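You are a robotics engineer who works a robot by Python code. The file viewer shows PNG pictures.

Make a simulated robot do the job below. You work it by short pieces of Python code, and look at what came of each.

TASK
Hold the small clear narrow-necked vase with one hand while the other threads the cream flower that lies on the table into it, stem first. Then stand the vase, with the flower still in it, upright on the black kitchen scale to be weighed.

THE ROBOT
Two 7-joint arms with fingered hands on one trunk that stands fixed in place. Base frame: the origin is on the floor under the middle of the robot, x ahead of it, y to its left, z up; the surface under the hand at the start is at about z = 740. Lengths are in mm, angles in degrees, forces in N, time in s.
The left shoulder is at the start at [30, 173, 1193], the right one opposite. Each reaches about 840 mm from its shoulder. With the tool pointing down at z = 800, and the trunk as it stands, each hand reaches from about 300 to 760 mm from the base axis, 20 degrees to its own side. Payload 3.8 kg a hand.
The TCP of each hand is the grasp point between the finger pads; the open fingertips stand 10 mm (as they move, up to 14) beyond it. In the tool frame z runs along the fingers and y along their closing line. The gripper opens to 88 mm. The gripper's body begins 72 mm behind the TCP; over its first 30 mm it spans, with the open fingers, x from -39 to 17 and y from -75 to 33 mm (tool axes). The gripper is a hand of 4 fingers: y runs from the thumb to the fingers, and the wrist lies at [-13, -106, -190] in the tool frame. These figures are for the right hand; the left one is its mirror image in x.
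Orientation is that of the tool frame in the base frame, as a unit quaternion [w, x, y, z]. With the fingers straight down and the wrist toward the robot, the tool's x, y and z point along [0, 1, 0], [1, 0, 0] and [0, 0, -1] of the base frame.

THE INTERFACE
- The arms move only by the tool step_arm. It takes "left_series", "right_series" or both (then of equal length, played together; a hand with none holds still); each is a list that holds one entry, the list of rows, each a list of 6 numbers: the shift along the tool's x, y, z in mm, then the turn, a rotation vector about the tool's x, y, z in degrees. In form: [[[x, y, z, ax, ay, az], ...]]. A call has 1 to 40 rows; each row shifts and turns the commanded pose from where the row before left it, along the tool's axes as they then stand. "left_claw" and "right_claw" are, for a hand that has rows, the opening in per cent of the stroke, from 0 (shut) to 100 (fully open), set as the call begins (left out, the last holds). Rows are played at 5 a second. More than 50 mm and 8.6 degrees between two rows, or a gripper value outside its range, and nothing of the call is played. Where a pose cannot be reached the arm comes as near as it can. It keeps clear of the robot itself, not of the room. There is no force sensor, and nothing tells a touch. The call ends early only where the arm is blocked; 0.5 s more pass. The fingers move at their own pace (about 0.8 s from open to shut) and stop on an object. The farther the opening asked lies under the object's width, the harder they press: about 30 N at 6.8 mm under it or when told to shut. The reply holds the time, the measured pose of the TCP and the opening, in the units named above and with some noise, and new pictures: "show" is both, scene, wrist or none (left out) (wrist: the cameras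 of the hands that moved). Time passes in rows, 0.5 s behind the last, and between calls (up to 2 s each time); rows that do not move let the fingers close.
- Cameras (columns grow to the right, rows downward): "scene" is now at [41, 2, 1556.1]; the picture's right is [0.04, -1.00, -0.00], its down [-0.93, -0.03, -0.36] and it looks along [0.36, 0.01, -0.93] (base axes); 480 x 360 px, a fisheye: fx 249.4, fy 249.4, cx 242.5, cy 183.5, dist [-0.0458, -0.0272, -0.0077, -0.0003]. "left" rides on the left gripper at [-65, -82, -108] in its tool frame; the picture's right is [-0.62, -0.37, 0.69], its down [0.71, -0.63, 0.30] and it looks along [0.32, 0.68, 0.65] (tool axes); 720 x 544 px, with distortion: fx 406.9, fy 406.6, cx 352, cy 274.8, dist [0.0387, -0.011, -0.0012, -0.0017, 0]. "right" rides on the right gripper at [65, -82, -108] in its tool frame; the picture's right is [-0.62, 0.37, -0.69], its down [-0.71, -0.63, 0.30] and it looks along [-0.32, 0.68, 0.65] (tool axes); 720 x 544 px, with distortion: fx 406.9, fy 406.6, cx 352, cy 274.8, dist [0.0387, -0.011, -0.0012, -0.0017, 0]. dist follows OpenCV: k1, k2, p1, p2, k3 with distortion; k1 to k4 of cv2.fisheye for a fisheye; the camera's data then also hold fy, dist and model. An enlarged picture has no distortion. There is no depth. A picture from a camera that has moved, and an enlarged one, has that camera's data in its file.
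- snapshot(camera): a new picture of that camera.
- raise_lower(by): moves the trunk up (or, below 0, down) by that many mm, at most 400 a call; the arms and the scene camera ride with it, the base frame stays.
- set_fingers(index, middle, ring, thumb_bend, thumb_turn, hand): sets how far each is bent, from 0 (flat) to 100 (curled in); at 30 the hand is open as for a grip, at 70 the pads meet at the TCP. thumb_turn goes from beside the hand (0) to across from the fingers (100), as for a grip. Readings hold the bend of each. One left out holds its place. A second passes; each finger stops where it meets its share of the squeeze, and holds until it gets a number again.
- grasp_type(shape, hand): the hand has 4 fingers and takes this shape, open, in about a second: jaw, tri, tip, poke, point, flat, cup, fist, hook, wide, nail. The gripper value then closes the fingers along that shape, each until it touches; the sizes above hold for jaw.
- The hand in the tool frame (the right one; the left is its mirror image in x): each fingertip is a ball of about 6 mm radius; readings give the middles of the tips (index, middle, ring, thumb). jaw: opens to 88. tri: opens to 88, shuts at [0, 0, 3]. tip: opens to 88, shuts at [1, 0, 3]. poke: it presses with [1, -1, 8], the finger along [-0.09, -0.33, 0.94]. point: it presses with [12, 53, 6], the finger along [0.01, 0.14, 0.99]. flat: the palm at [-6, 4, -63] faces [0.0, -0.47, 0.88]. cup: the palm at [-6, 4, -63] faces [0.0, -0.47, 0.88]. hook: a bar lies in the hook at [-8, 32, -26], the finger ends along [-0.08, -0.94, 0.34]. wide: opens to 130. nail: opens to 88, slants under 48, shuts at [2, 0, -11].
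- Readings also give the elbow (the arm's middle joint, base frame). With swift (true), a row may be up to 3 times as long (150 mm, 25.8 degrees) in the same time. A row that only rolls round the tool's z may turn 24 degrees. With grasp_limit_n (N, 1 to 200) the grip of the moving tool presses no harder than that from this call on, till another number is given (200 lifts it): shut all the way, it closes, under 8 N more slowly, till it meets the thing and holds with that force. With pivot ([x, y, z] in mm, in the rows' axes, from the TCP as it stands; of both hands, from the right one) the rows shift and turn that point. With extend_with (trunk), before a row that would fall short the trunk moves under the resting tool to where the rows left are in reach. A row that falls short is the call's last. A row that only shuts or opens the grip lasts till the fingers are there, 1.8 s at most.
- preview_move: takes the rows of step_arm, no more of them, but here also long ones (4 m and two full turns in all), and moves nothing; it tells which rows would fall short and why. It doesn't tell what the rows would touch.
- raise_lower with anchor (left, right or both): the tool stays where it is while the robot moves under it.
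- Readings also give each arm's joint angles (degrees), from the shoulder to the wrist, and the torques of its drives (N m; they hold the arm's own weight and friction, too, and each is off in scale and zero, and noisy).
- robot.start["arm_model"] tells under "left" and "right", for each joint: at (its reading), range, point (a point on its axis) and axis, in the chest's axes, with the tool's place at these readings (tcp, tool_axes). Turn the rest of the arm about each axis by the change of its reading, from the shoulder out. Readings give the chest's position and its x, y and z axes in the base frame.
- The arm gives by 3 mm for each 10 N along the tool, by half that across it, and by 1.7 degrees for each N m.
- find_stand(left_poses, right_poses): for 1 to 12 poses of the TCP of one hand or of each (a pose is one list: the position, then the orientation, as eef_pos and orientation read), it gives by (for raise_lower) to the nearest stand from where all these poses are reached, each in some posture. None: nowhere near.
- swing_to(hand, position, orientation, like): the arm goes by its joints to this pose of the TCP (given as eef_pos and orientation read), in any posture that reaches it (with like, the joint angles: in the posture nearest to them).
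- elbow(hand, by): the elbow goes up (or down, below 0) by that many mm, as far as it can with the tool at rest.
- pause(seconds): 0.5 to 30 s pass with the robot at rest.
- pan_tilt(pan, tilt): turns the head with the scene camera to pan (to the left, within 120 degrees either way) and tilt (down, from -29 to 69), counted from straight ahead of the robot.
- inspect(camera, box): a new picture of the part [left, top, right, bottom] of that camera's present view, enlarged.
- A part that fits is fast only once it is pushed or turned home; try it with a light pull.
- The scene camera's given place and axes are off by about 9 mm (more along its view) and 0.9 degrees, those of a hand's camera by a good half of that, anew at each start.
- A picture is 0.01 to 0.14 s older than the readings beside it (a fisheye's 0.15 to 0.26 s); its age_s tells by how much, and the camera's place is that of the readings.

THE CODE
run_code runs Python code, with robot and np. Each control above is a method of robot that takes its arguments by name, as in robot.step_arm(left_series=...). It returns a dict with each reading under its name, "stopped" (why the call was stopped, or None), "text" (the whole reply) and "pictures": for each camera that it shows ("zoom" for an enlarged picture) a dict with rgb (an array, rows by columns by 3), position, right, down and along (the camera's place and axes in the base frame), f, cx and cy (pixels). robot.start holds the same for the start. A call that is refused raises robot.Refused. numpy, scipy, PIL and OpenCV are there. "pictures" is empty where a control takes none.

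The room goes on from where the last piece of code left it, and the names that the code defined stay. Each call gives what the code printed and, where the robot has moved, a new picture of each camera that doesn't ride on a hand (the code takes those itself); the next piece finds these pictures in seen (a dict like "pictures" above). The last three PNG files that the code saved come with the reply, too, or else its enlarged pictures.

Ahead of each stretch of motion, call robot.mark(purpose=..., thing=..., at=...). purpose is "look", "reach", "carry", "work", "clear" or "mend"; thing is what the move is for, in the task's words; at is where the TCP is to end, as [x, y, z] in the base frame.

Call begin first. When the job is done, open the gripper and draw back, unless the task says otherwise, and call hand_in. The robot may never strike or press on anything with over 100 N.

Request:
begin()

```text
The code runs in /workdir/runs/start0.
t: 0.0
left_eef_pos: [592.0, -65.5, 989.0]
left_orientation: [-0.001, 0.707, 0.707, 0.0]
left_opening: 87.4
left_shape: jaw
left_bend: [30.0, 30.0, 30.0, 30.0, 97.0]
left_fingertips: [[-4.5, 49.3, 2.0], [9.1, 49.4, 2.8], [23.7, 50.0, 0.0], [0.6, -50.1, 0.2]]
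left_joint angles: [-45.3, 65.5, -32.6, 84.2, -27.0, 13.1, 54.9]
left_joint torques: [-4.78, -16.3, -1.08, -4.5, -0.21, -0.33, 0.16]
left_elbow: [257.1, 20.5, 1363.9]
right_eef_pos: [432.0, -438.5, 991.3]
right_orientation: [0.0, 0.706, 0.708, 0.0]
right_opening: 87.4
right_shape: jaw
right_bend: [30.0, 30.0, 30.0, 30.0, 97.0]
right_fingertips: [[4.9, 49.3, 1.7], [-9.2, 50.1, 3.3], [-22.9, 49.7, 0.1], [0.7, -50.2, 0.7]]
right_joint angles: [62.9, 26.9, 26.1, 112.2, 14.6, 3.7, -64.4]
right_joint torques: [-2.42, -13.36, 3.77, -2.98, 0.02, -0.3, 0.15]
right_elbow: [125.0, -405.5, 1400.8]
trunk travel left (down, up): [-200.0, 390.0]
chest position: [-0.3, -0.3, 1193.8]
chest axes: [[1.0, -0.0002, -0.0003], [0.0002, 1.0, 0.0002], [0.0003, -0.0002, 1.0]]
head pan, tilt: [2.1, 68.8]
at 0 s; pictures: scene
```

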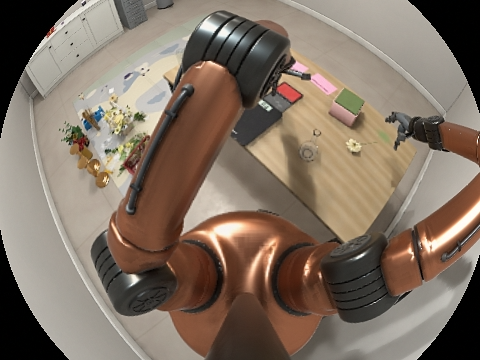

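```python
import json
from PIL import Image
print({k:(v if k not in('pictures','text') else None) for k,v in robot.start.items()})
def save(p,name):
    Image.fromarray(p['rgb']).save(name)
r=robot.inspect(camera='scene',box=[270,100,410,205]); z0=r['pictures']['zoom']; save(z0,'z0.png')
print({k:v for k,v in z0.items() if k!='rgb'}, z0['rgb'].shape)
L0=robot.snapshot(camera='left')['pictures']['left']; save(L0,'l0.png')
R0=robot.snapshot(camera='right')['pictures']['right']; save(R0,'r0.png')
for p in (L0,R0): print({k:v for k,v in p.items() if k!='rgb'})
print({k:v for k,v in robot.start['pictures']['scene'].items() if k!='rgb'})
```

```text
{'stopped': None, 'text': None, 't': 0.0, 'left_eef_pos': [592.0, -65.5, 989.0], 'left_orientation': [-0.001, 0.707, 0.707, 0.0], 'left_opening': 87.4, 'left_shape': 'jaw', 'left_bend': [30.0, 30.0, 30.0, 30.0, 97.0], 'left_fingertips': [[-4.5, 49.3, 2.0], [9.1, 49.4, 2.8], [23.7, 50.0, 0.0], [0.6, -50.1, 0.2]], 'left_joint angles': [-45.3, 65.5, -32.6, 84.2, -27.0, 13.1, 54.9], 'left_joint torques': [-4.78, -16.3, -1.08, -4.5, -0.21, -0.33, 0.16], 'left_elbow': [257.1, 20.5, 1363.9], 'right_eef_pos': [432.0, -438.5, 991.3], 'right_orientation': [0.0, 0.706, 0.708, 0.0], 'right_opening': 87.4, 'right_shape': 'jaw', 'right_bend': [30.0, 30.0, 30.0, 30.0, 97.0], 'right_fingertips': [[4.9, 49.3, 1.7], [-9.2, 50.1, 3.3], [-22.9, 49.7, 0.1], [0.7, -50.2, 0.7]], 'right_joint angles': [62.9, 26.9, 26.1, 112.2, 14.6, 3.7, -64.4], 'right_joint torques': [-2.42, -13.36, 3.77, -2.98, 0.02, -0.3, 0.15], 'right_elbow': [125.0, -405.5, 1400.8], 'trunk travel left (down, up)': [-200.0, 390.0], 'chest position': [-0.3, -0.3, 1193.8], 'chest axes': [[1.0, -0.0002, -0.0003], [0.0002, 1.0, 0.0002], [0.0003, -0.0002, 1.0]], 'head pan, tilt': [2.1, 68.8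], 'pictures': None, 'arm_model': {'left': {'at': [-45.28, 65.48, -32.64, 84.25, -27.04, 13.08, 54.91], 'range': [[-129.0, 129.0], [-84.0, 118.0], [-147.0, 147.0], [2.0, 147.0], [-164.0, 164.0], [-115.0, 115.0], [-172.0, 172.0]], 'point': [[29.7, 119.4, -148.3], [29.7, 173.7, 0.2], [91.6, 128.7, 59.4], [258.3, 18.8, 170.3], [344.5, -14.8, 128.1], [484.2, -52.3, -13.4], [526.3, -52.3, -69.3]], 'axis': [[-0.0003, 0.3431, 0.9393], [0.7107, 0.6609, -0.2412], [-0.64, 0.4649, -0.6118], [0.4408, 0.8743, 0.2033], [-0.6904, 0.1855, 0.6993], [0.6534, 0.5748, 0.4926], [-0.6022, 0.0003, 0.7984]], 'slides': [False, False, False, False, False, False, False], 'tcp': [590.2, -65.0, -203.2], 'tool_axes': [[0.0002, 1.0, -0.0002], [1.0, -0.0002, 0.0005], [0.0005, -0.0002, -1.0]]}, 'right': {'at': [62.93, 26.88, 26.13, 112.19, 14.55, 3.71, -64.4], 'range': [[-129.0, 129.0], [-84.0, 118.0], [-147.0, 147.0], [2.0, 147.0], [-164.0, 164.0], [-115.0, 115.0], [-172.0, 172.0]], 'point': [[29.7, -119.0, -148.3], [29.7, -173.2, 0.3], [49.6, -239.4, 68.0], [122.8, -405.9, 206.2], [199.1, -438.5, 147.5], [325.1, -450.4, -10.4], [367.3, -450.5, -66.3]], 'axis': [[0.0003, 0.3427, -0.9394], [0.8904, 0.4276, 0.1562], [0.2056, -0.6839, 0.7], [0.6206, 0.6442, 0.4471], [0.623, -0.0588, -0.78], [0.7203, 0.4319, 0.5428], [0.602, -0.0004, -0.7985]], 'slides': [False, False, False, False, False, False, False], 'tcp': [431.1, -437.9, -200.2], 'tool_axes': [[0.0003, 1.0, -0.0002], [1.0, -0.0003, 0.0002], [0.0002, -0.0002, -1.0]]}}}
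{'position': array([  41. ,    2. , 1556.1]), 'right': array([ 3.670e-02, -9.993e-01, -2.000e-04]), 'down': array([-0.9315, -0.0342, -0.3621]), 'along': array([ 0.3619,  0.0135, -0.9321]), 'f': 617.7, 'cx': -68.9, 'cy': 343.6, 'age_s': 0.218} (480, 480, 3)
{'position': array([ 507.5, -130.1, 1098. ]), 'right': array([-0.3677, -0.6209, -0.6923]), 'down': array([-0.6305,  0.7136, -0.3052]), 'along': array([ 0.6836,  0.3243, -0.6539]), 'f': 406.9, 'cx': 352.0, 'cy': 274.8, 'fy': 406.6, 'dist': array([ 0.0387, -0.011 , -0.0012, -0.0017,  0.    ]), 'model': 'radial', 'age_s': 0.032}
{'position': array([ 348.8, -373.6, 1101.2]), 'right': array([ 0.3668, -0.6208,  0.693 ]), 'down': array([-0.6306, -0.7134, -0.3054]), 'along': array([ 0.684 , -0.3249, -0.6532]), 'f': 406.9, 'cx': 352.0, 'cy': 274.8, 'fy': 406.6, 'dist': array([ 0.0387, -0.011 , -0.0012, -0.0017,  0.    ]), 'model': 'radial', 'age_s': 0.046}
{'position': array([  41. ,    2. , 1556.1]), 'right': array([ 3.670e-02, -9.993e-01, -2.000e-04]), 'down': array([-0.9315, -0.0342, -0.3621]), 'along': array([ 0.3619,  0.0135, -0.9321]), 'f': 249.4, 'cx': 242.5, 'cy': 183.5, 'fy': 249.4, 'dist': array([-0.0458, -0.0272, -0.0077, -0.0003]), 'model': 'fisheye', 'age_s': 0.218}
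at 0 s; pictures: z0.png, l0.png, r0.png
```

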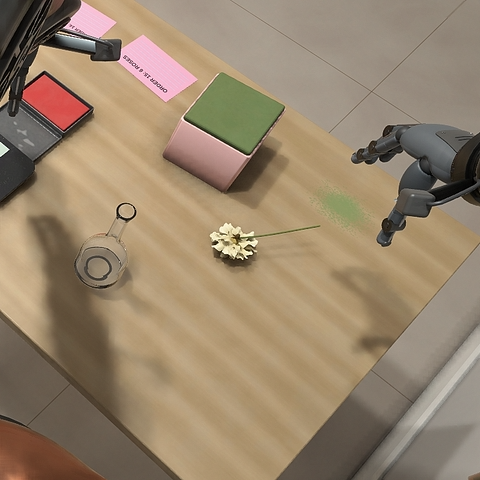

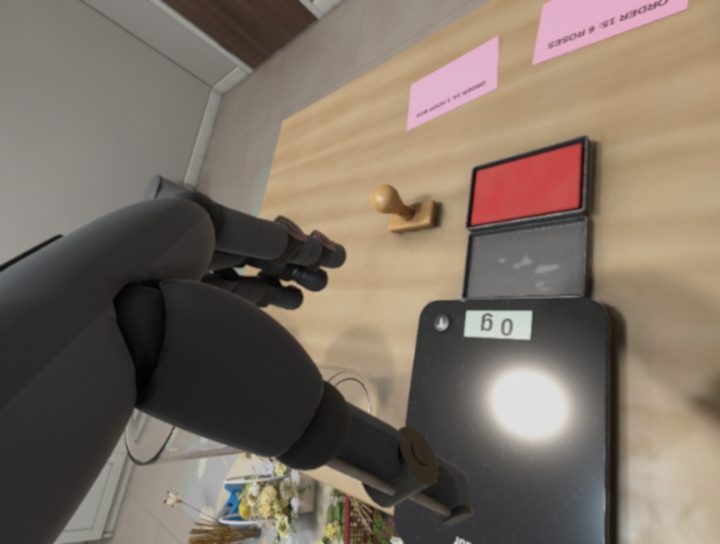

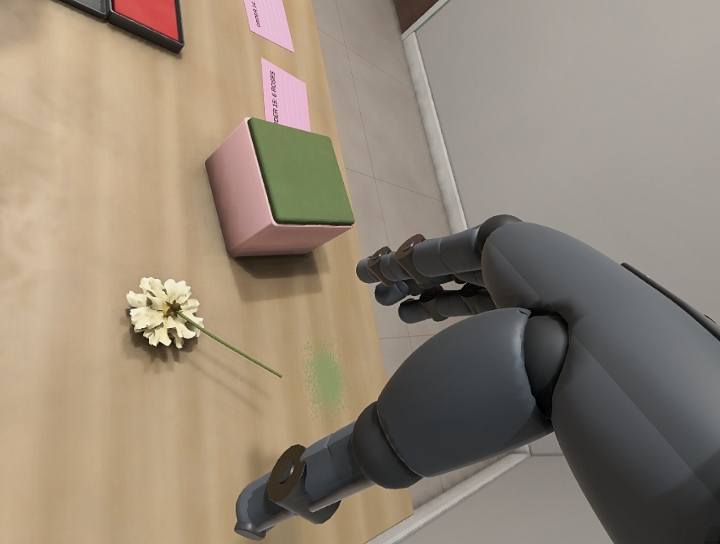

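```python
def zoom(cam,box,name):
    r=robot.inspect(camera=cam,box=box); z=r['pictures']['zoom']; save(z,name)
    print(name,{k:(np.round(v,4).tolist() if k!='rgb' else v.shape) for k,v in z.items() if k!='model'})
    return z
z1=zoom('scene',[285,118,340,173],'z1.png')
z2=zoom('scene',[338,120,393,175],'z2.png')
z3=zoom('right',[110,245,300,400],'z3.png')
```

```text
z1.png {'position': [41.0, 2.0, 1556.1], 'right': [0.0367, -0.9993, -0.0002], 'down': [-0.9315, -0.0342, -0.3621], 'along': [0.3619, 0.0135, -0.9321], 'f': 1790.6, 'cx': -298.5, 'cy': 536.1, 'age_s': 0.218, 'rgb': (480, 480, 3)}
z2.png {'position': [41.0, 2.0, 1556.1], 'right': [0.0367, -0.9993, -0.0002], 'down': [-0.9315, -0.0342, -0.3621], 'along': [0.3619, 0.0135, -0.9321], 'f': 1460.8, 'cx': -593.9, 'cy': 492.9, 'age_s': 0.218, 'rgb': (480, 480, 3)}
z3.png {'position': [348.8, -373.6, 1101.2], 'right': [0.3668, -0.6208, 0.693], 'down': [-0.6306, -0.7134, -0.3054], 'along': [0.684, -0.3249, -0.6532], 'f': 1438.1, 'cx': 872.6, 'cy': 105.1, 'age_s': 0.046, 'rgb': (546, 720, 3)}
at 0 s; pictures: z1.png, z2.png, z3.png
```

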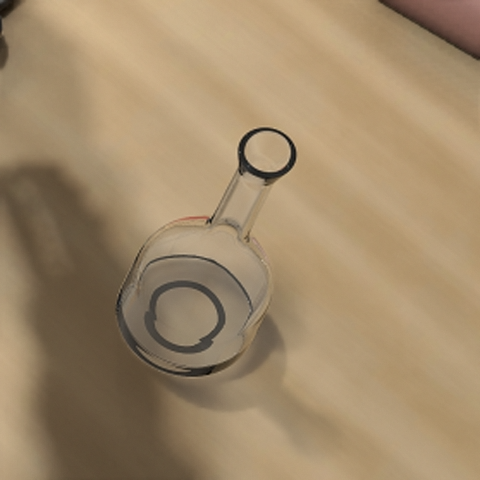

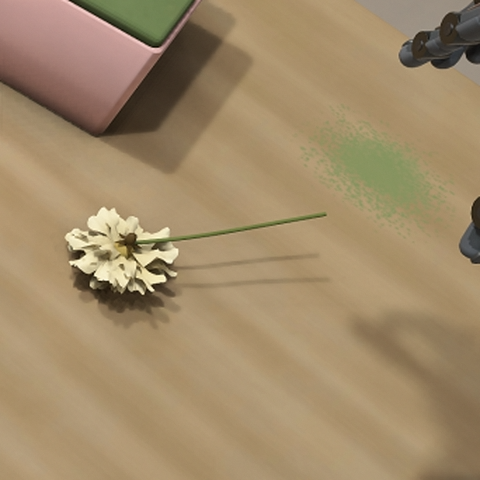

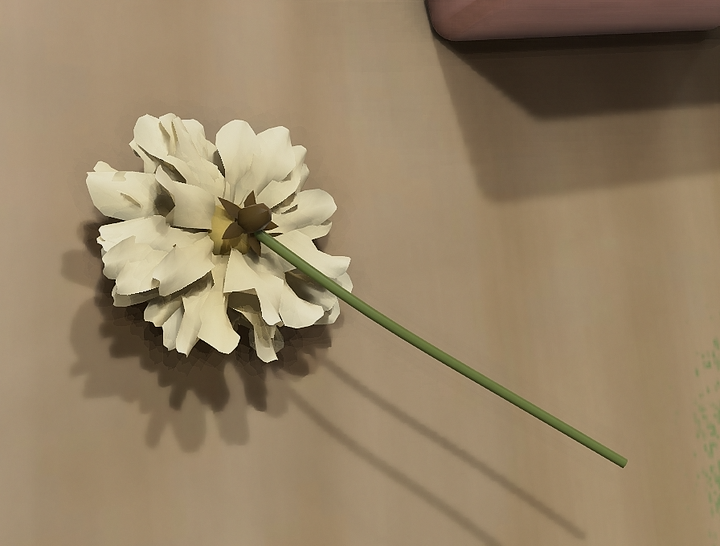

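```python
import cv2
from scipy.spatial.transform import Rotation as Rot
np.set_printoptions(precision=2,suppress=True)
def ray(p,u,v):
    if p.get('model')=='fisheye':
        K=np.array([[p['f'],0,p['cx']],[0,p['fy'],p['cy']],[0,0,1.]])
        x,y=cv2.fisheye.undistortPoints(np.array([[[u,v]]],float),K,np.array(p['dist'],float))[0,0]
    elif p.get('model')=='radial':
        K=np.array([[p['f'],0,p['cx']],[0,p['fy'],p['cy']],[0,0,1.]])
        x,y=cv2.undistortPoints(np.array([[[u,v]]],float),K,np.array(p['dist'],float))[0,0]
    else:
        x,y=(u-p['cx'])/p['f'],(v-p['cy'])/p['f']
    d=x*np.array(p['right'])+y*np.array(p['down'])+np.array(p['along'])
    return np.array(p['position'],float),d/np.linalg.norm(d)
def proj(p,X):
    X=np.atleast_2d(np.array(X,float))-p['position']
    c=np.stack([X@p['right'],X@p['down'],X@p['along']],1)
    K=np.array([[p['f'],0,p['cx']],[0,p.get('fy',p['f']),p['cy']],[0,0,1.]])
    if p.get('model')=='fisheye':
        return cv2.fisheye.projectPoints(c[None],np.zeros(3),np.zeros(3),K,np.array(p['dist'],float))[0][0]
    d=np.array(p['dist'],float) if p.get('model')=='radial' else np.zeros(5)
    return cv2.projectPoints(c,np.zeros(3),np.zeros(3),K,d)[0][:,0]
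def onz(p,u,v,z):
    o,d=ray(p,u,v); return o+d*(z-o[2])/d[2]
def tri(*obs):
    A=np.zeros((3,3));b=np.zeros(3);rs=[ray(*o) for o in obs]
    for o,d in rs:
        M=np.eye(3)-np.outer(d,d);A+=M;b+=M@o
    X=np.linalg.solve(A,b)
    return X,[round(float(np.linalg.norm(np.cross(X-o,d))),1) for o,d in rs]
print('tip',tri((z2,326,214),(z3,626,463)))
print('base',tri((z2,137,243),(z3,257,233)))
print('calyx',tri((z2,130,239),(z3,254,217)))
print('box corner low',tri((z2,100,135),(z3,440,40)))
print('green stain',tri((z2,376,170),(R0,325,378)))
print('card corner',tri((z0,167,102),(R0,262,58)), tri((z0,119,63),(L0,532,65)), tri((z0,167,102),(R0,262,58)))
print('vase base', onz(z1,185,316,742),'top',[onz(z1,267,153,z) for z in (820,840,860,880,900)])
print('scale',[onz(L0,u,v,760) for u,v in [(425,302),(608,300),(608,540),(395,530)]])
z4=zoom('scene',[215,60,315,160],'z4.png')
z5=zoom('scene',[280,60,380,135],'z5.png')
```

```text
tip (array([ 474.09, -474.2 ,  882.85]), [5.6, 5.6])
base (array([ 493.81, -408.1 ,  814.38]), [6.4, 6.4])
calyx (array([ 497.57, -405.74,  811.8 ]), [6.7, 6.7])
box corner low (array([ 592.44, -414.89,  774.43]), [9.4, 9.4])
green stain (array([ 492.09, -497.62,  893.23]), [8.3, 8.3])
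card corner (array([ 684.92, -306.68,  869.3 ]), [0.7, 0.7]) (array([1671.82, -559.13,  -12.21]), [3.2, 3.2]) (array([ 684.92, -306.68,  869.3 ]), [0.7, 0.7])
vase base [ 487.02 -229.24  742.  ] top [array([ 534.31, -251.88,  820.  ]), array([ 520.91, -244.98,  840.  ]), array([ 507.5 , -238.08,  860.  ]), array([ 494.1 , -231.18,  880.  ]), array([ 480.7 , -224.28,  900.  ])]
scale [array([751.1 , -19.75, 760.  ]), array([ 634.76, -135.72,  760.  ]), array([521.43, -24.91, 760.  ]), array([601.04, 128.91, 760.  ])]
z4.png {'position': [41.0, 2.0, 1556.1], 'right': [0.0367, -0.9993, -0.0002], 'down': [-0.9315, -0.0342, -0.3621], 'along': [0.3619, 0.0135, -0.9321], 'f': 1006.8, 'cx': 132.7, 'cy': 575.6, 'age_s': 0.218, 'rgb': (480, 480, 3)}
z5.png {'position': [41.0, 2.0, 1556.1], 'right': [0.0367, -0.9993, -0.0002], 'down': [-0.9315, -0.0342, -0.3621], 'along': [0.3619, 0.0135, -0.9321], 'f': 844.5, 'cx': -130.2, 'cy': 597.9, 'age_s': 0.218, 'rgb': (480, 480, 3)}
at 0 s; pictures: z4.png, z5.png
```

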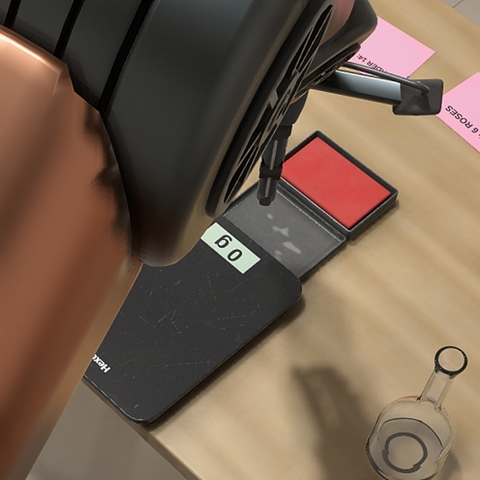

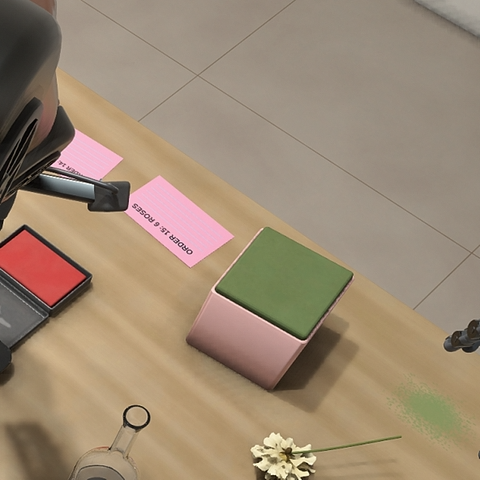

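```python
z6=zoom('right',[40,0,380,270],'z6.png')
z7=zoom('left',[390,0,720,330],'z7.png')
z8=zoom('scene',[265,55,345,115],'z8.png')
```

```text
z6.png {'position': [348.8, -373.6, 1101.2], 'right': [0.3668, -0.6208, 0.693], 'down': [-0.6306, -0.7134, -0.3054], 'along': [0.684, -0.3249, -0.6532], 'f': 836.2, 'cx': 644.7, 'cy': 555.5, 'age_s': 0.046, 'rgb': (546, 720, 3)}
z7.png {'position': [507.5, -130.1, 1098.0], 'right': [-0.3677, -0.6209, -0.6923], 'down': [-0.6305, 0.7136, -0.3052], 'along': [0.6836, 0.3243, -0.6539], 'f': 682.8, 'cx': 108.8, 'cy': 453.6, 'age_s': 0.032, 'rgb': (546, 720, 3)}
z8.png {'position': [41.0, 2.0, 1556.1], 'right': [0.0367, -0.9993, -0.0002], 'down': [-0.9315, -0.0342, -0.3621], 'along': [0.3619, 0.0135, -0.9321], 'f': 1174.4, 'cx': -109.9, 'cy': 776.0, 'age_s': 0.218, 'rgb': (480, 480, 3)}
at 0 s; pictures: z6.png, z7.png, z8.png
```

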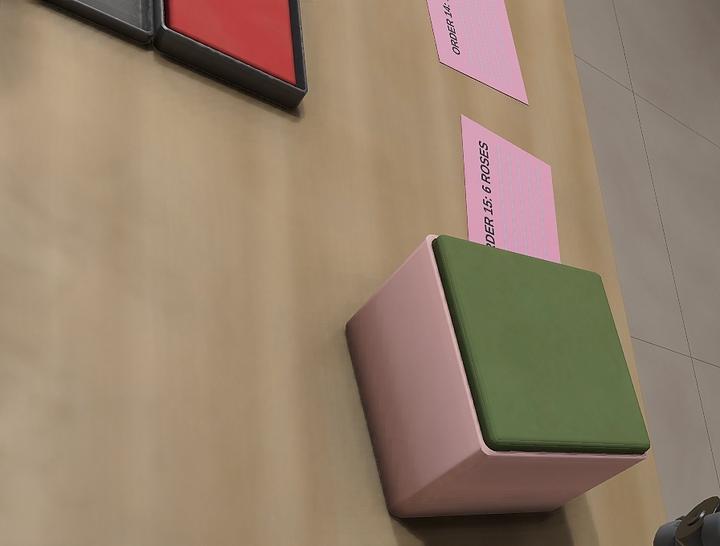

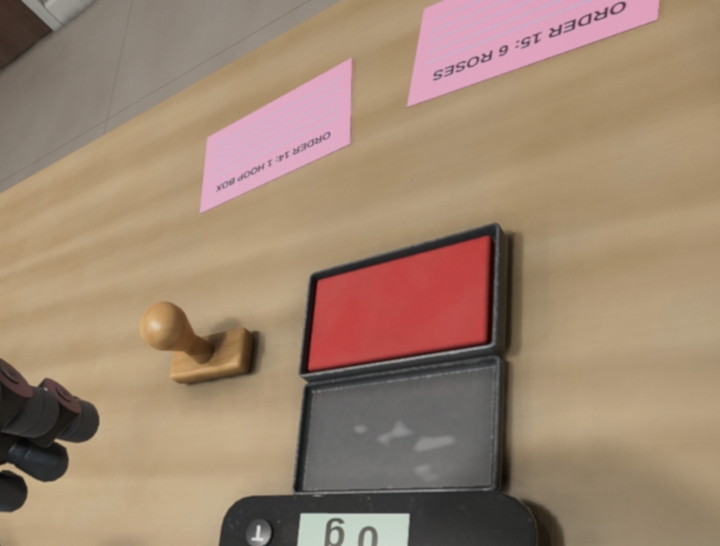

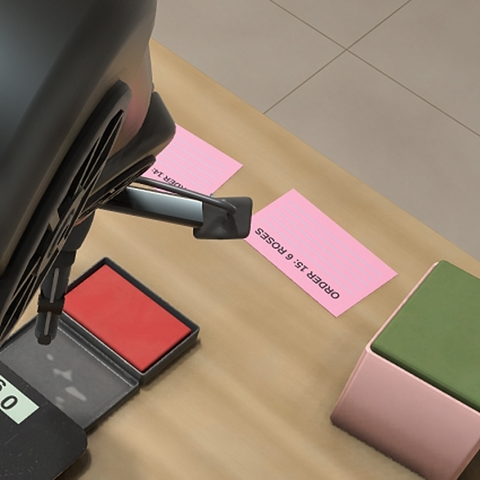

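```python
from PIL import ImageDraw
def q2R(q): return Rot.from_quat([q[1],q[2],q[3],q[0]]).as_matrix()
def R2q(R):
    q=Rot.from_matrix(R).as_quat(); return [q[3],q[0],q[1],q[2]]
def tips(s,h): return np.array(s[h+'_eef_pos'])+np.array(s[h+'_fingertips'])@q2R(s[h+'_orientation']).T
def draw(p,pts,name,r=3,col=(255,0,0)):
    im=Image.fromarray(p['rgb']).copy();d=ImageDraw.Draw(im)
    for u,v in proj(p,pts): d.ellipse([u-r,v-r,u+r,v+r],outline=col)
    im.save(name)
S=robot.start
z9=zoom('scene',[375,105,425,155],'z9.png'); draw(z9,tips(S,'right'),'z9.png')
draw(R0,tips(S,'right'),'r0m.png'); draw(L0,tips(S,'left'),'l0m.png')
print(proj(z9,tips(S,'right')),proj(R0,tips(S,'right')),proj(L0,tips(S,'left')))
```

```text
z9.png {'position': [41.0, 2.0, 1556.1], 'right': [0.0367, -0.9993, -0.0002], 'down': [-0.9315, -0.0342, -0.3621], 'along': [0.3619, 0.0135, -0.9321], 'f': 1154.8, 'cx': -696.6, 'cy': 567.7, 'age_s': 0.218, 'rgb': (480, 480, 3)}
[[ 68.35 245.57]
 [ 90.42 246.8 ]
 [117.47 244.64]
 [113.74 392.75]] [[370.72 259.78]
 [387.2  281.8 ]
 [409.35 300.9 ]
 [264.41 483.62]] [[330.67 258.03]
 [314.08 279.78]
 [290.84 299.16]
 [431.08 480.14]]
at 0 s; pictures: z9.png, r0m.png, l0m.png
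```

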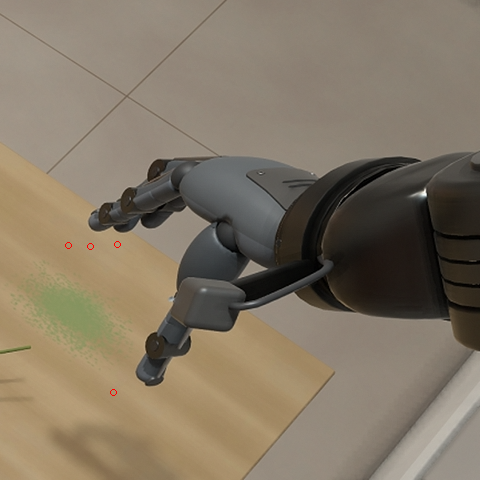

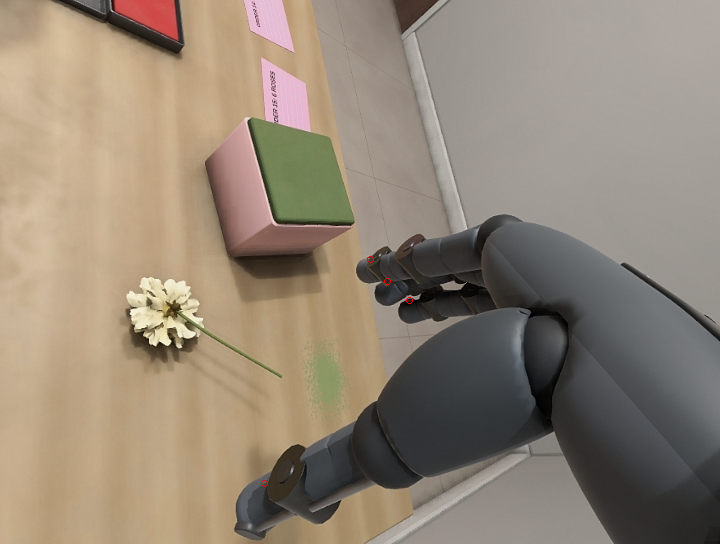

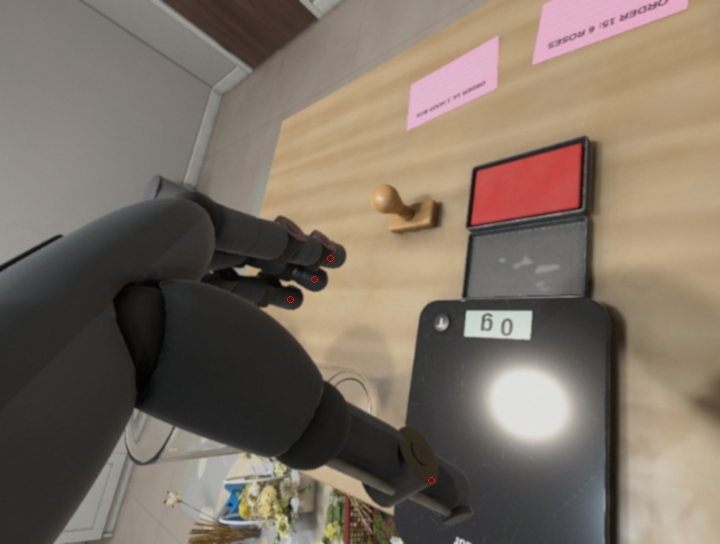

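```python
z10=zoom('right',[340,235,460,335],'z10.png'); draw(z10,tips(S,'right'),'z10.png')
z11=zoom('left',[250,220,370,320],'z11.png'); draw(z11,tips(S,'left'),'z11.png')
z12=zoom('scene',[380,108,410,153],'z12.png'); draw(z12,tips(S,'right'),'z12.png')
print(proj(z10,tips(S,'right')),proj(z11,tips(S,'left')),proj(z12,tips(S,'right')))
print(onz(z6,633,92,0),onz(z8,347,50,0),onz(z6,692,358,0),onz(z5,199,76,0),onz(z5,474,253,0))
```

```text
z10.png {'position': [348.8, -373.6, 1101.2], 'right': [0.3668, -0.6208, 0.693], 'down': [-0.6306, -0.7134, -0.3054], 'along': [0.684, -0.3249, -0.6532], 'f': 2222.0, 'cx': 98.3, 'cy': 217.4, 'age_s': 0.046, 'rgb': (546, 720, 3)}
z11.png {'position': [507.5, -130.1, 1098.0], 'right': [-0.3677, -0.6209, -0.6923], 'down': [-0.6305, 0.7136, -0.3052], 'along': [0.6836, 0.3243, -0.6539], 'f': 2222.0, 'cx': 588.0, 'cy': 299.1, 'age_s': 0.032, 'rgb': (546, 720, 3)}
z12.png {'position': [41.0, 2.0, 1556.1], 'right': [0.0367, -0.9993, -0.0002], 'down': [-0.9315, -0.0342, -0.3621], 'along': [0.3619, 0.0135, -0.9321], 'f': 1790.6, 'cx': -1111.4, 'cy': 719.3, 'age_s': 0.218, 'rgb': (480, 480, 3)}
[[ 200.54  135.32]
 [ 290.58  255.67]
 [ 411.48  360.08]
 [-374.03 1347.8 ]] [[ 471.6   207.49]
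 [ 381.12  326.35]
 [ 254.55  432.12]
 [1017.35 1412.67]] [[ 74.71 219.81]
 [108.93 221.72]
 [150.88 218.37]
 [145.09 448.03]]
[2643.06 -196.87    0.  ] [2132.45 -775.98    0.  ] [2083.69 -762.81    0.  ] [2131.92 -777.6     0.  ] [ 1565.81 -1361.91     0.  ]
at 0 s; pictures: z10.png, z11.png, z12.png
```

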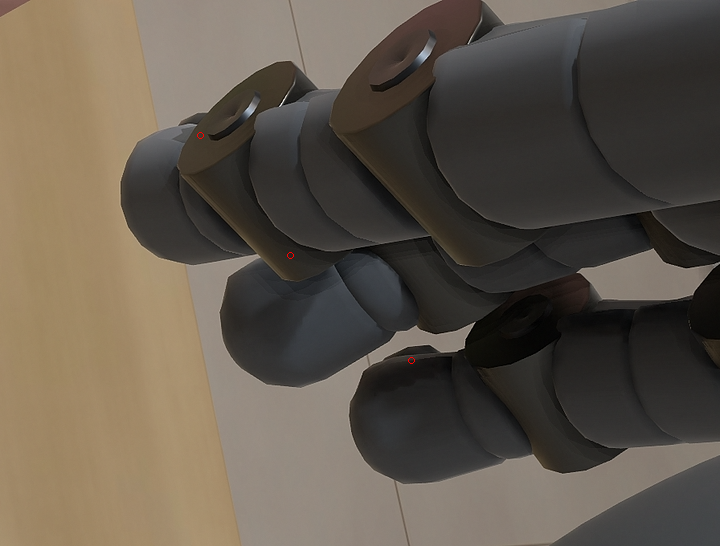

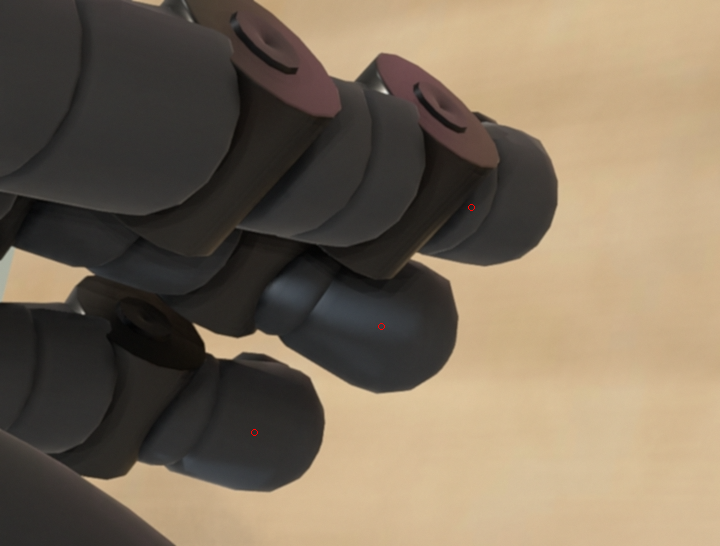

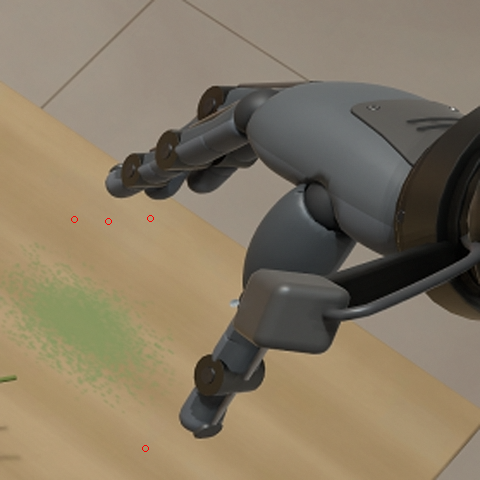

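```python
from scipy.optimize import least_squares
CAL={'scene':np.zeros(6),'left':np.zeros(6),'right':np.zeros(6)}
def fix(p,cam,c=None):
    c=CAL[cam] if c is None else c
    R=np.stack([p['right'],p['down'],p['along']],1).astype(float)
    U,_,Vt=np.linalg.svd(R);R=U@Vt
    R2=R@Rot.from_rotvec(np.radians(c[3:])).as_matrix()
    q=dict(p);q['position']=np.array(p['position'])+R@c[:3];q['right'],q['down'],q['along']=R2.T
    return q
for z in (z0,z1,z2,z4,z5,z8,z9,z12): z['cam']='scene'
for z in (z3,z6,z10,R0): z['cam']='right'
for z in (z7,z11,L0): z['cam']='left'
PTS={ # name:(obs, z prior or None)
'c14nr':([(z6,440,62),(z7,351,145)],'T'),
'c14fr':([(z6,528,104),(z7,352,58),(z8,243,165)],'T'),
'c15nl':([(z6,461,114),(z7,407,106)],'T'),
'c15fl':([(z6,550,166),(z7,424,9),(z8,293,188)],'T'),
'c15nr':([(z7,658,20),(z8,336,317)],'T'),
'rfr':([(z6,296,85),(z7,490,236),(z8,192,331)],None),
'rnr':([(z6,168,27),(z7,487,343),(z8,143,372)],None),
'rfl':([(z7,317,280),(z8,105,264)],None),
'gnl':([(z6,438,237),(z5,216,290)],None),
'gfl':([(z6,600,275),(z5,264,228)],None),
'gfr':([(z6,649,450),(z5,353,274)],None),
'gnr':([(z6,490,449),(z5,306,339)],None),
'tip':([(z2,326,214),(z3,626,463)],None),
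'sbase':([(z2,137,243),(z3,257,233)],None),
'floor':([(z6,692,358),(z8,347,50)],0.),
}
tr=tips(S,'right');tl=tips(S,'left')
KNOWN=[(z10,189,196,tr[0]),(z10,288,320,tr[1]),(z10,414,420,tr[2]),(z11,488,196,tl[0]),(z11,391,325,tl[1]),(z11,258,424,tl[2]),
(z12,120,182,tr[0]),(z12,160,185,tr[1]),(z12,203,179,tr[2]),(z12,199,416,tr[3])]
def BA(verbose=True):
    names=list(PTS);cams=['scene','left','right']
    X0=[]
    for n in names:
        ob,zp=PTS[n]
        if zp is not None: X0.append(onz(fix(ob[0][0],ob[0][0]['cam']),ob[0][1],ob[0][2],740 if zp=='T' else zp))
        else: X0.append(tri(*[(fix(p,p['cam']),u,v) for p,u,v in ob])[0])
    x0=np.concatenate([CAL[c] for c in cams]+[[740.]]+X0)
    def res(x,detail=False):
        C={c:x[6*i:6*i+6] for i,c in enumerate(cams)};T=x[18];P=x[19:].reshape(-1,3);r=[];D={}
        r+=list(C['scene']/[6,6,9,.7,.7,.7])+list(C['left']/[3,3,5,.4,.4,.4])+list(C['right']/[3,3,5,.4,.4,.4])+[(T-740)/4]
        cache={}
        def F(p):
            if id(p) not in cache: cache[id(p)]=fix(p,p['cam'],C[p['cam']])
            return cache[id(p)]
        for n,X in zip(names,P):
            ob,zp=PTS[n];D[n]=[]
            for p,u,v in ob:
                q=F(p);dist=np.linalg.norm(X-q['position'])
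                e=(proj(q,X)[0]-[u,v]);s=np.hypot(1.2,p['f']*np.hypot(0.5/dist,0.001))
                r+=list(e/s);D[n].append(np.round(e,1).tolist())
            if zp is not None: r.append((X[2]-(T+0.3 if zp=='T' else zp))/(0.3 if zp=='T' else 3))
        for i,(p,u,v,X) in enumerate(KNOWN):
            q=F(p);dist=np.linalg.norm(X-q['position']);e=proj(q,X)[0]-[u,v];r+=list(e/(p['f']*1.2/dist));D['k%d'%i]=np.round(e,1).tolist()
        return D if detail else np.array(r)
    s=least_squares(res,x0,loss='soft_l1',f_scale=2)
    for i,c in enumerate(cams): CAL[c]=s.x[6*i:6*i+6]
    P=dict(zip(names,s.x[19:].reshape(-1,3)));D=res(s.x,True)
    cov=np.linalg.inv(s.jac.T@s.jac);sd=np.sqrt(np.diag(cov))
    if verbose:
        print(CAL,'table',s.x[18],sd[18],'cost',s.cost)
        for i,n in enumerate(names): print(n,P[n],sd[19+3*i:22+3*i],D[n])
        print([D['k%d'%i] for i in range(len(KNOWN))])
    return P,s.x[18]
P,TZ=BA()
d=P['tip']-P['sbase'];print(d,np.linalg.norm(d),np.degrees(np.arcsin(d[2]/np.linalg.norm(d))))
```

```text
{'scene': array([-2.36,  4.06, 11.7 , -0.09, -0.56,  0.52]), 'left': array([-0.92, -0.02,  3.23, -0.24, -0.02,  0.2 ]), 'right': array([ 0.85, -4.28,  1.2 ,  0.23, -0.11,  0.14])} table 740.9526212226738 2.9890395474807994 cost 8.779108513801003
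c14nr [ 898.4  -228.55  741.23] [4.28 1.82 3.  ] [[-0.5, -0.3], [0.0, -0.7]]
c14fr [ 956.86 -278.05  741.26] [4.75 1.94 3.  ] [[0.5, 0.2], [-0.1, 0.1], [-0.6, 0.5]]
c15nl [ 880.81 -263.3   741.26] [4.15 1.79 3.  ] [[0.7, 0.0], [0.2, 0.7]]
c15fl [ 929.89 -321.21  741.25] [4.55 1.98 3.  ] [[0.7, -0.3], [0.2, 0.2], [-0.3, 0.4]]
c15nr [ 783.03 -345.14  741.26] [3.52 2.16 3.  ] [[-0.2, 0.0], [0.5, 0.5]]
rfr [ 754.44 -217.19  754.49] [3.38 1.58 3.28] [[-0.3, 0.2], [-0.0, -0.1], [0.1, -0.4]]
rnr [ 709.46 -173.57  755.11] [3.09 1.59 3.41] [[0.4, -0.2], [0.2, 0.0], [-0.4, 0.4]]
rfl [ 828.22 -147.12  751.66] [13.74  2.03 14.39] [[0.1, 0.0], [-0.0, -0.1]]
gnl [ 675.19 -330.83  828.99] [4.02 1.36 3.57] [[-0.8, 0.3], [0.4, -1.3]]
gfl [ 762.25 -393.67  827.72] [5.42 1.68 3.96] [[-1.4, 0.2], [1.0, -1.6]]
gfr [ 698.97 -477.28  826.88] [5.81 2.64 4.91] [[0.5, -0.1], [-0.4, 0.5]]
gnr [ 611.3  -414.05  828.19] [4.38 1.78 4.54] [[0.9, -0.5], [-0.4, 1.7]]
tip [ 523.99 -515.37  790.41] [5.19 4.7  8.32] [[-0.1, -0.3], [-0.1, 0.2]]
sbase [ 512.42 -411.21  772.36] [2.99 1.84 4.78] [[-0.0, -0.2], [-0.0, 0.1]]
floor [2092.39 -752.73    0.03] [14.05  7.95  2.99] [[-0.6, 0.1], [0.3, -0.4]]
[[6.0, -0.1], [-1.7, -4.9], [-5.6, -0.6], [-6.7, 1.0], [-1.5, -6.6], [3.1, 2.3], [3.1, 0.7], [-1.7, -0.7], [-1.3, 1.3], [0.2, -1.1]]
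[  11.57 -104.16   18.05] 106.34406548745413 9.771820828518551
at 0 s; pictures: none, as the robot has not moved
```

```python
F=lambda p: fix(p,p['cam'])
z13=zoom('scene',[292,122,328,166],'z13.png'); z13['cam']='scene'
z14=zoom('left',[100,300,450,544],'z14.png'); z14['cam']='left'
z15=zoom('left',[380,280,640,544],'z15.png'); z15['cam']='left'
print('base',onz(F(z1),185,316,745),[onz(F(z1),267,153,z) for z in (860,870,880,890,900)])
print('table edge',[onz(F(z0),u,v,741) for u,v in [(0,312),(90,395),(183,479),(276,479),(479,243),(300,117)]], [onz(F(z4),u,v,741) for u,v in [(130,425),(195,479)]])
print('flower head',[onz(F(z3),u,v,762) for u,v in [(87,180),(150,115),(290,130),(352,275),(270,360),(120,300)]])
```

```text
z13.png {'position': [41.0, 2.0, 1556.1], 'right': [0.0367, -0.9993, -0.0002], 'down': [-0.9315, -0.0342, -0.3621], 'along': [0.3619, 0.0135, -0.9321], 'f': 1790.6, 'cx': -271.1, 'cy': 541.2, 'age_s': 0.218, 'rgb': (480, 480, 3)}
z14.png {'position': [507.5, -130.1, 1098.0], 'right': [-0.3677, -0.6209, -0.6923], 'down': [-0.6305, 0.7136, -0.3052], 'along': [0.6836, 0.3243, -0.6539], 'f': 846.6, 'cx': 516.1, 'cy': -28.7, 'age_s': 0.032, 'rgb': (546, 720, 3)}
z15.png {'position': [507.5, -130.1, 1098.0], 'right': [-0.3677, -0.6209, -0.6923], 'down': [-0.6305, 0.7136, -0.3052], 'along': [0.6836, 0.3243, -0.6539], 'f': 851.8, 'cx': 32.9, 'cy': -11.0, 'age_s': 0.032, 'rgb': (546, 720, 3)}
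base [ 474.32 -213.86  745.  ] [array([ 494.58, -224.04,  860.  ]), array([ 487.95, -220.7 ,  870.  ]), array([ 481.32, -217.36,  880.  ]), array([ 474.69, -214.02,  890.  ]), array([ 468.06, -210.68,  900.  ])]
table edge [array([402.05, -71.94, 741.  ]), array([ 283. , -191.8,  741. ]), array([ 174.58, -303.46,  741.  ]), array([ 178.11, -421.47,  741.  ]), array([ 531.35, -775.  ,  741.  ]), array([ 758.01, -556.58,  741.  ])] [array([497.74,  31.41, 741.  ]), array([444.67, -28.03, 741.  ])]
flower head [array([ 499.85, -377.2 ,  762.  ]), array([ 521.45, -375.78,  762.  ]), array([ 543.53, -400.77,  762.  ]), array([ 526.  , -436.49,  762.  ]), array([ 496.17, -434.99,  762.  ]), array([ 484.27, -400.92,  762.  ])]
at 0 s; pictures: z13.png, z14.png, z15.png
```

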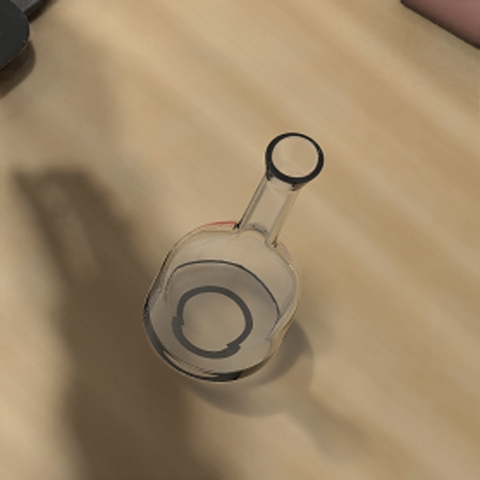

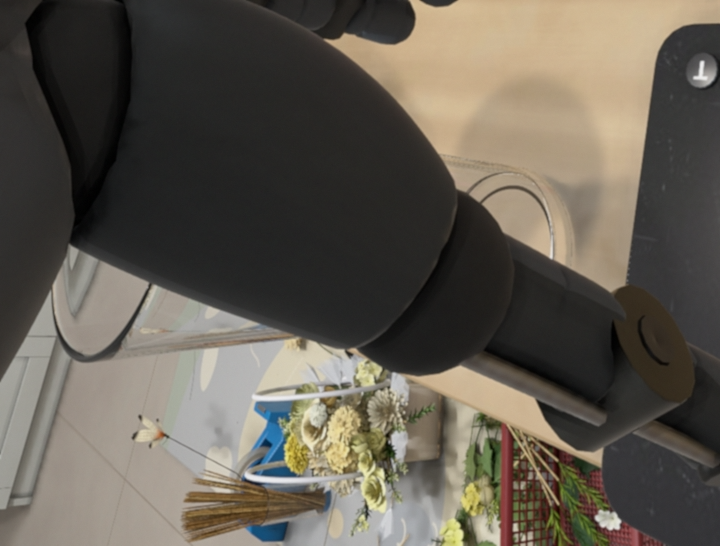

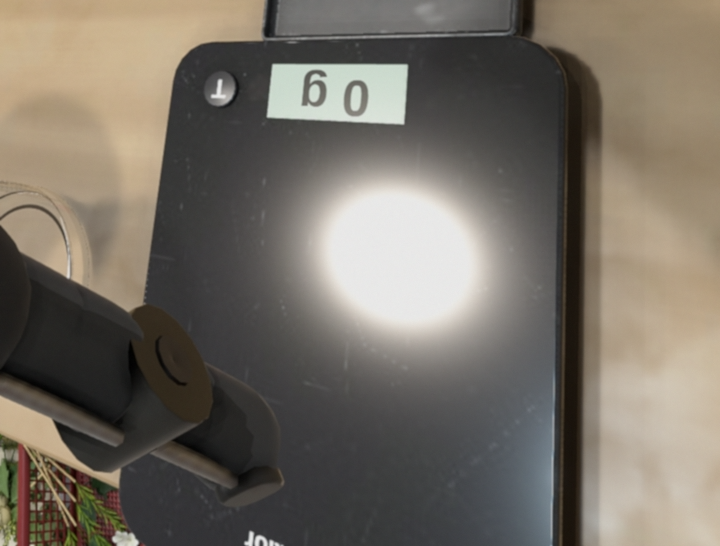

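```python
print('display',tri((F(z15),408,65),(F(z4),261,259)),tri((F(z15),405,124),(F(z4),244,274)))
for z in (760,765,770):
    print(z,'scale',[onz(F(z15),u,v,z) for u,v in [(180,42),(562,38),(552,540),(122,500),(220,89)]],[onz(F(z4),u,v,z) for u,v in [(306,282),(147,424),(85,377)]])
print('tall base',onz(F(z14),512,240,748),[onz(F(z14),100,290,z) for z in (900,930,960,990)])
def overlay(p,curves,name,scale=2):
    im=Image.fromarray(p['rgb']).resize((p['rgb'].shape[1]*scale,p['rgb'].shape[0]*scale),Image.BICUBIC);d=ImageDraw.Draw(im)
    for c in curves:
        uv=(proj(F(p),c)+0.5)*scale
        for u,v in uv: d.ellipse([u-1,v-1,u+1,v+1],fill=(255,0,0))
    im.save(name)
def circ(c,r,n=36,R=np.eye(3)):
    a=np.linspace(0,2*np.pi,n,endpoint=False);return np.array(c)+np.stack([r*np.cos(a),r*np.sin(a),0*a],1)@R.T
V=np.array([474.5,-214.,741])
overlay(z13,[circ(V+[0,0,h],r) for h,r in [(8,33),(60,33),(92,8.5),(149,12)]],'o.png')
```

```text
display (array([666.93, -87.73, 762.09]), [0.6, 0.6]) (array([649.98, -71.41, 761.58]), [0.3, 0.3])
760 scale [array([755.18, -16.  , 760.  ]), array([ 636.7 , -133.21,  760.  ]), array([522.47, -19.24, 760.  ]), array([607.65, 127.93, 760.  ]), array([720.02, -18.41, 760.  ])] [array([ 643.63, -129.35,  760.  ]), array([488.31,  15.74, 760.  ]), array([535.3 ,  73.07, 760.  ])]
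765 scale [array([751.54, -17.67, 765.  ]), array([ 634.82, -133.14,  765.  ]), array([522.28, -20.86, 765.  ]), array([606.2 , 124.12, 765.  ]), array([716.9 , -20.05, 765.  ])] [array([ 639.78, -128.49,  765.  ]), array([485.46,  15.67, 765.  ]), array([532.15,  72.63, 765.  ])]
770 scale [array([747.9 , -19.34, 770.  ]), array([ 632.94, -133.07,  770.  ]), array([522.1 , -22.49, 770.  ]), array([604.75, 120.31, 770.  ]), array([713.78, -21.68, 770.  ])] [array([ 635.94, -127.64,  770.  ]), array([482.61,  15.6 , 770.  ]), array([528.99,  72.19, 770.  ])]
tall base [735.1  131.59 748.  ] [array([797.62, 285.94, 900.  ]), array([753.72, 222.68, 930.  ]), array([709.83, 159.42, 960.  ]), array([665.93,  96.15, 990.  ])]
at 0 s; pictures: o.png
```

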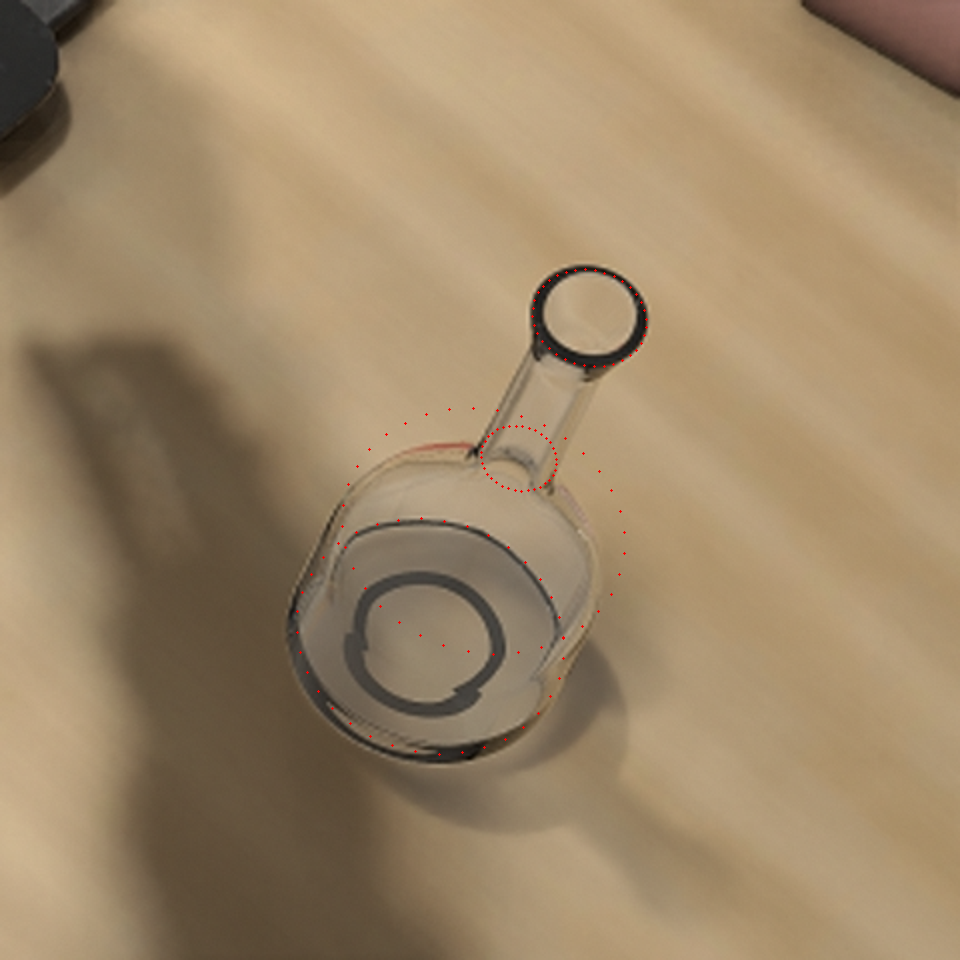

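```python
from scipy.spatial.transform import Slerp
from scipy.interpolate import CubicSpline, PchipInterpolator
CMD={h:(np.array(S[h+'_eef_pos'],float),q2R(S[h+'_orientation'])) for h in('left','right')}
LAST=S
def sideR(hand,az,pitch):
    a,t=np.radians([az,pitch]);z=np.array([np.cos(a)*np.cos(t),np.sin(a)*np.cos(t),-np.sin(t)])
    y=np.array([-np.sin(a),np.cos(a),0.])*(1 if hand=='left' else -1)
    return np.stack([np.cross(y,z),y,z],1)
def path(start,wps,n,ease=True):
    """smooth poses through waypoints [(p,R),...]"""
    Ps=[start[0]]+[np.array(w[0],float) for w in wps];Rs=Rot.from_matrix([start[1]]+[w[1] for w in wps])
    seg=[max(np.linalg.norm(Ps[i+1]-Ps[i])/40,np.degrees((Rs[i].inv()*Rs[i+1]).magnitude())/7,1e-3) for i in range(len(wps))]
    s=np.r_[0,np.cumsum(seg)];s/=s[-1]
    t=np.arange(1,n+1)/n
    if ease: t=0.5*t+0.5*(1-np.cos(np.pi*t))/2
    t=np.clip(t,0,1)
    Pi=PchipInterpolator(s,np.array(Ps))(t) if len(wps)>1 else Ps[0]+np.outer(t,Ps[1]-Ps[0])
    return list(zip(Pi,Slerp(s,Rs)(t).as_matrix()))
def torows(start,poses):
    rows=[];p,R=start
    for p2,R2 in poses:
        rows.append([float(x) for x in np.r_[R.T@(p2-p),np.degrees(Rot.from_matrix(R.T@R2).as_rotvec())]]);p,R=p2,R2
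    return rows
def mx(rows):
    a=np.array(rows);return round(np.linalg.norm(a[:,:3],axis=1).max(),1),round(np.linalg.norm(a[:,3:],axis=1).max(),1)
def pose(s,h): return np.array(s[h+'_eef_pos'],float),q2R(s[h+'_orientation'])
def report(r):
    global LAST;LAST=r
    print('t',r['t'],'stopped',r['stopped'])
    for h in('left','right'):
        if h+'_eef_pos' not in r: continue
        p,R=pose(r,h)
        print(h,p,'err',p-CMD[h][0],np.degrees(Rot.from_matrix(R@CMD[h][1].T).as_rotvec()),'open',r[h+'_opening'],'bend',r[h+'_bend'],'\n   tips',r[h+'_fingertips'],'\n   q',r[h+'_joint angles'],'elbow',r[h+'_elbow'])
def go(n,left=None,right=None,preview=False,ease=True,**kw):
    a={};end={}
    for h,w in(('left',left),('right',right)):
        if w is None: continue
        ps=path(CMD[h],w,n,ease);a[h+'_series']=[torows(CMD[h],ps)];end[h]=ps[-1];print(h,'max row',mx(a[h+'_series'][0]))
    if preview:
        r=robot.preview_move(**a);print(r['text']);return r
    r=robot.step_arm(**a,**kw);CMD.update(end);report(r)
    if r['stopped']: print(r['text'])
    return r
RL=sideR('left',-65,20); GL=np.array([474.5,-214,785.])-RL[:,2]*2
u=(P['tip']-P['sbase']);u/=np.linalg.norm(u)
def stemR(u):
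    x=-u;y=np.cross([0,0,-1.],x);y/=np.linalg.norm(y);return np.stack([x,y,np.cross(x,y)],1)
RR=stemR(u);GR=P['sbase']+u*44-RR[:,2]*2
print(RL,GL,RR,GR)
preL=GL-RL[:,2]*110+[0,0,15]; preR=GR-RR[:,2]*90
print(preL,preR,np.degrees(Rot.from_matrix(CMD['left'][1].T@RL).magnitude()))
go(16,left=[(preL,RL)],right=[(preR,RR)],preview=True)
go(30,left=[(preL,RL),(GL,RL),(GL+[0,0,60],RL),([610,10,830],sideR('left',-55,20)),([610,10,806],sideR('left',-55,20))],preview=True)
RI=sideR('right',75,0)
go(36,right=[(preR,RR),(GR,RR),(preR,RR),([480,-190,1030],RI),([480,-190,960],RI)],preview=True)
```

```text
[[-0.14  0.91  0.4 ]
 [ 0.31  0.42 -0.85]
 [-0.94  0.   -0.34]] [ 473.71 -212.3   785.68] [[-0.11  0.99  0.02]
 [ 0.98  0.11 -0.17]
 [-0.17  0.   -0.99]] [ 517.17 -453.97  781.8 ]
[ 430.02 -118.62  838.31] [ 515.48 -438.79  870.49] 73.88279209575003
left max row (np.float64(18.2), np.float64(5.9))
right max row (np.float64(11.8), np.float64(0.9))
every row is in reach
left fingertips at the last pose, as now bent (base frame): [[475.0, -101.0, 843.0], [474.0, -97.0, 829.0], [471.0, -90.0, 817.0], [384.0, -140.0, 838.0]]
right fingertips at the last pose, as now bent (base frame): [[563.0, -429.0, 869.0], [566.0, -443.0, 870.0], [567.0, -456.0, 875.0], [465.0, -444.0, 870.0]]
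left max row (np.float64(48.7), np.float64(6.6))
every row is in reach
left fingertips at the last pose, as now bent (base frame): [[651.0, 35.0, 811.0], [650.0, 39.0, 797.0], [645.0, 45.0, 785.0], [568.0, -19.0, 806.0]]
right max row (np.float64(40.0), np.float64(6.1))
every row is in reach
right fingertips at the last pose, as now bent (base frame): [[528.0, -200.0, 966.0], [529.0, -200.0, 952.0], [528.0, -203.0, 938.0], [432.0, -175.0, 961.0]]
at 0 s; pictures: scene
```

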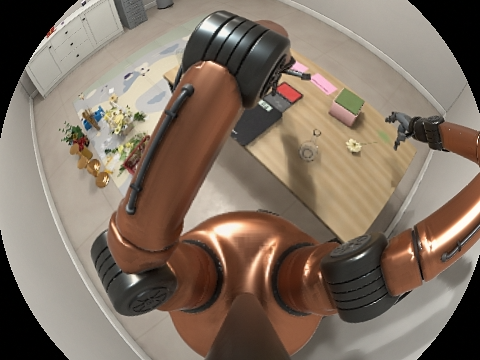

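```python
robot.mark(purpose='reach',thing='small clear vase (left hand) and cream flower (right hand)',at=[float(x) for x in GL])
r=robot.grasp_type(shape='tri',hand='right')
r=go(15,left=[(preL,RL)],right=[(preR,RR)],right_claw=45,left_claw=100,show='both')
L1=robot.snapshot(camera='left')['pictures']['left'];R1=robot.snapshot(camera='right')['pictures']['right'];L1['cam']='left';R1['cam']='right';S1=r
save(L1,'l1.png');save(R1,'r1.png')
```

```text
left max row (np.float64(19.5), np.float64(6.3))
right max row (np.float64(12.6), np.float64(1.0))
t 4.5 stopped None
left [ 428.7 -115.9  836.1] err [-1.32  2.72 -2.21] [-0.03 -0.11  0.21] open 87.4 bend [30.0, 30.0, 30.0, 30.0, 97.0] 
   tips [[-4.5, 49.3, 2.0], [9.1, 49.4, 2.8], [23.7, 50.0, 0.0], [0.6, -50.1, 0.2]] 
   q [-40.7, 97.6, -18.6, 110.7, 13.1, -88.1, 84.5] elbow [275.3, -33.9, 1186.1]
right [ 515.7 -439.3  872.2] err [ 0.22 -0.51  1.71] [-0.12 -0.31 -0.37] open 39.6 bend [52.0, 52.0, 95.0, 50.0, 100.0] 
   tips [[6.8, 24.9, 3.0], [-7.1, 25.7, 3.1], [-21.7, -6.7, -46.1], [0.6, -25.8, 2.1]] 
   q [46.9, 50.0, 13.8, 94.2, 9.0, -7.4, -67.9] elbow [218.6, -416.3, 1296.3]
at 4 s; pictures: scene, l1.png, r1.png
```

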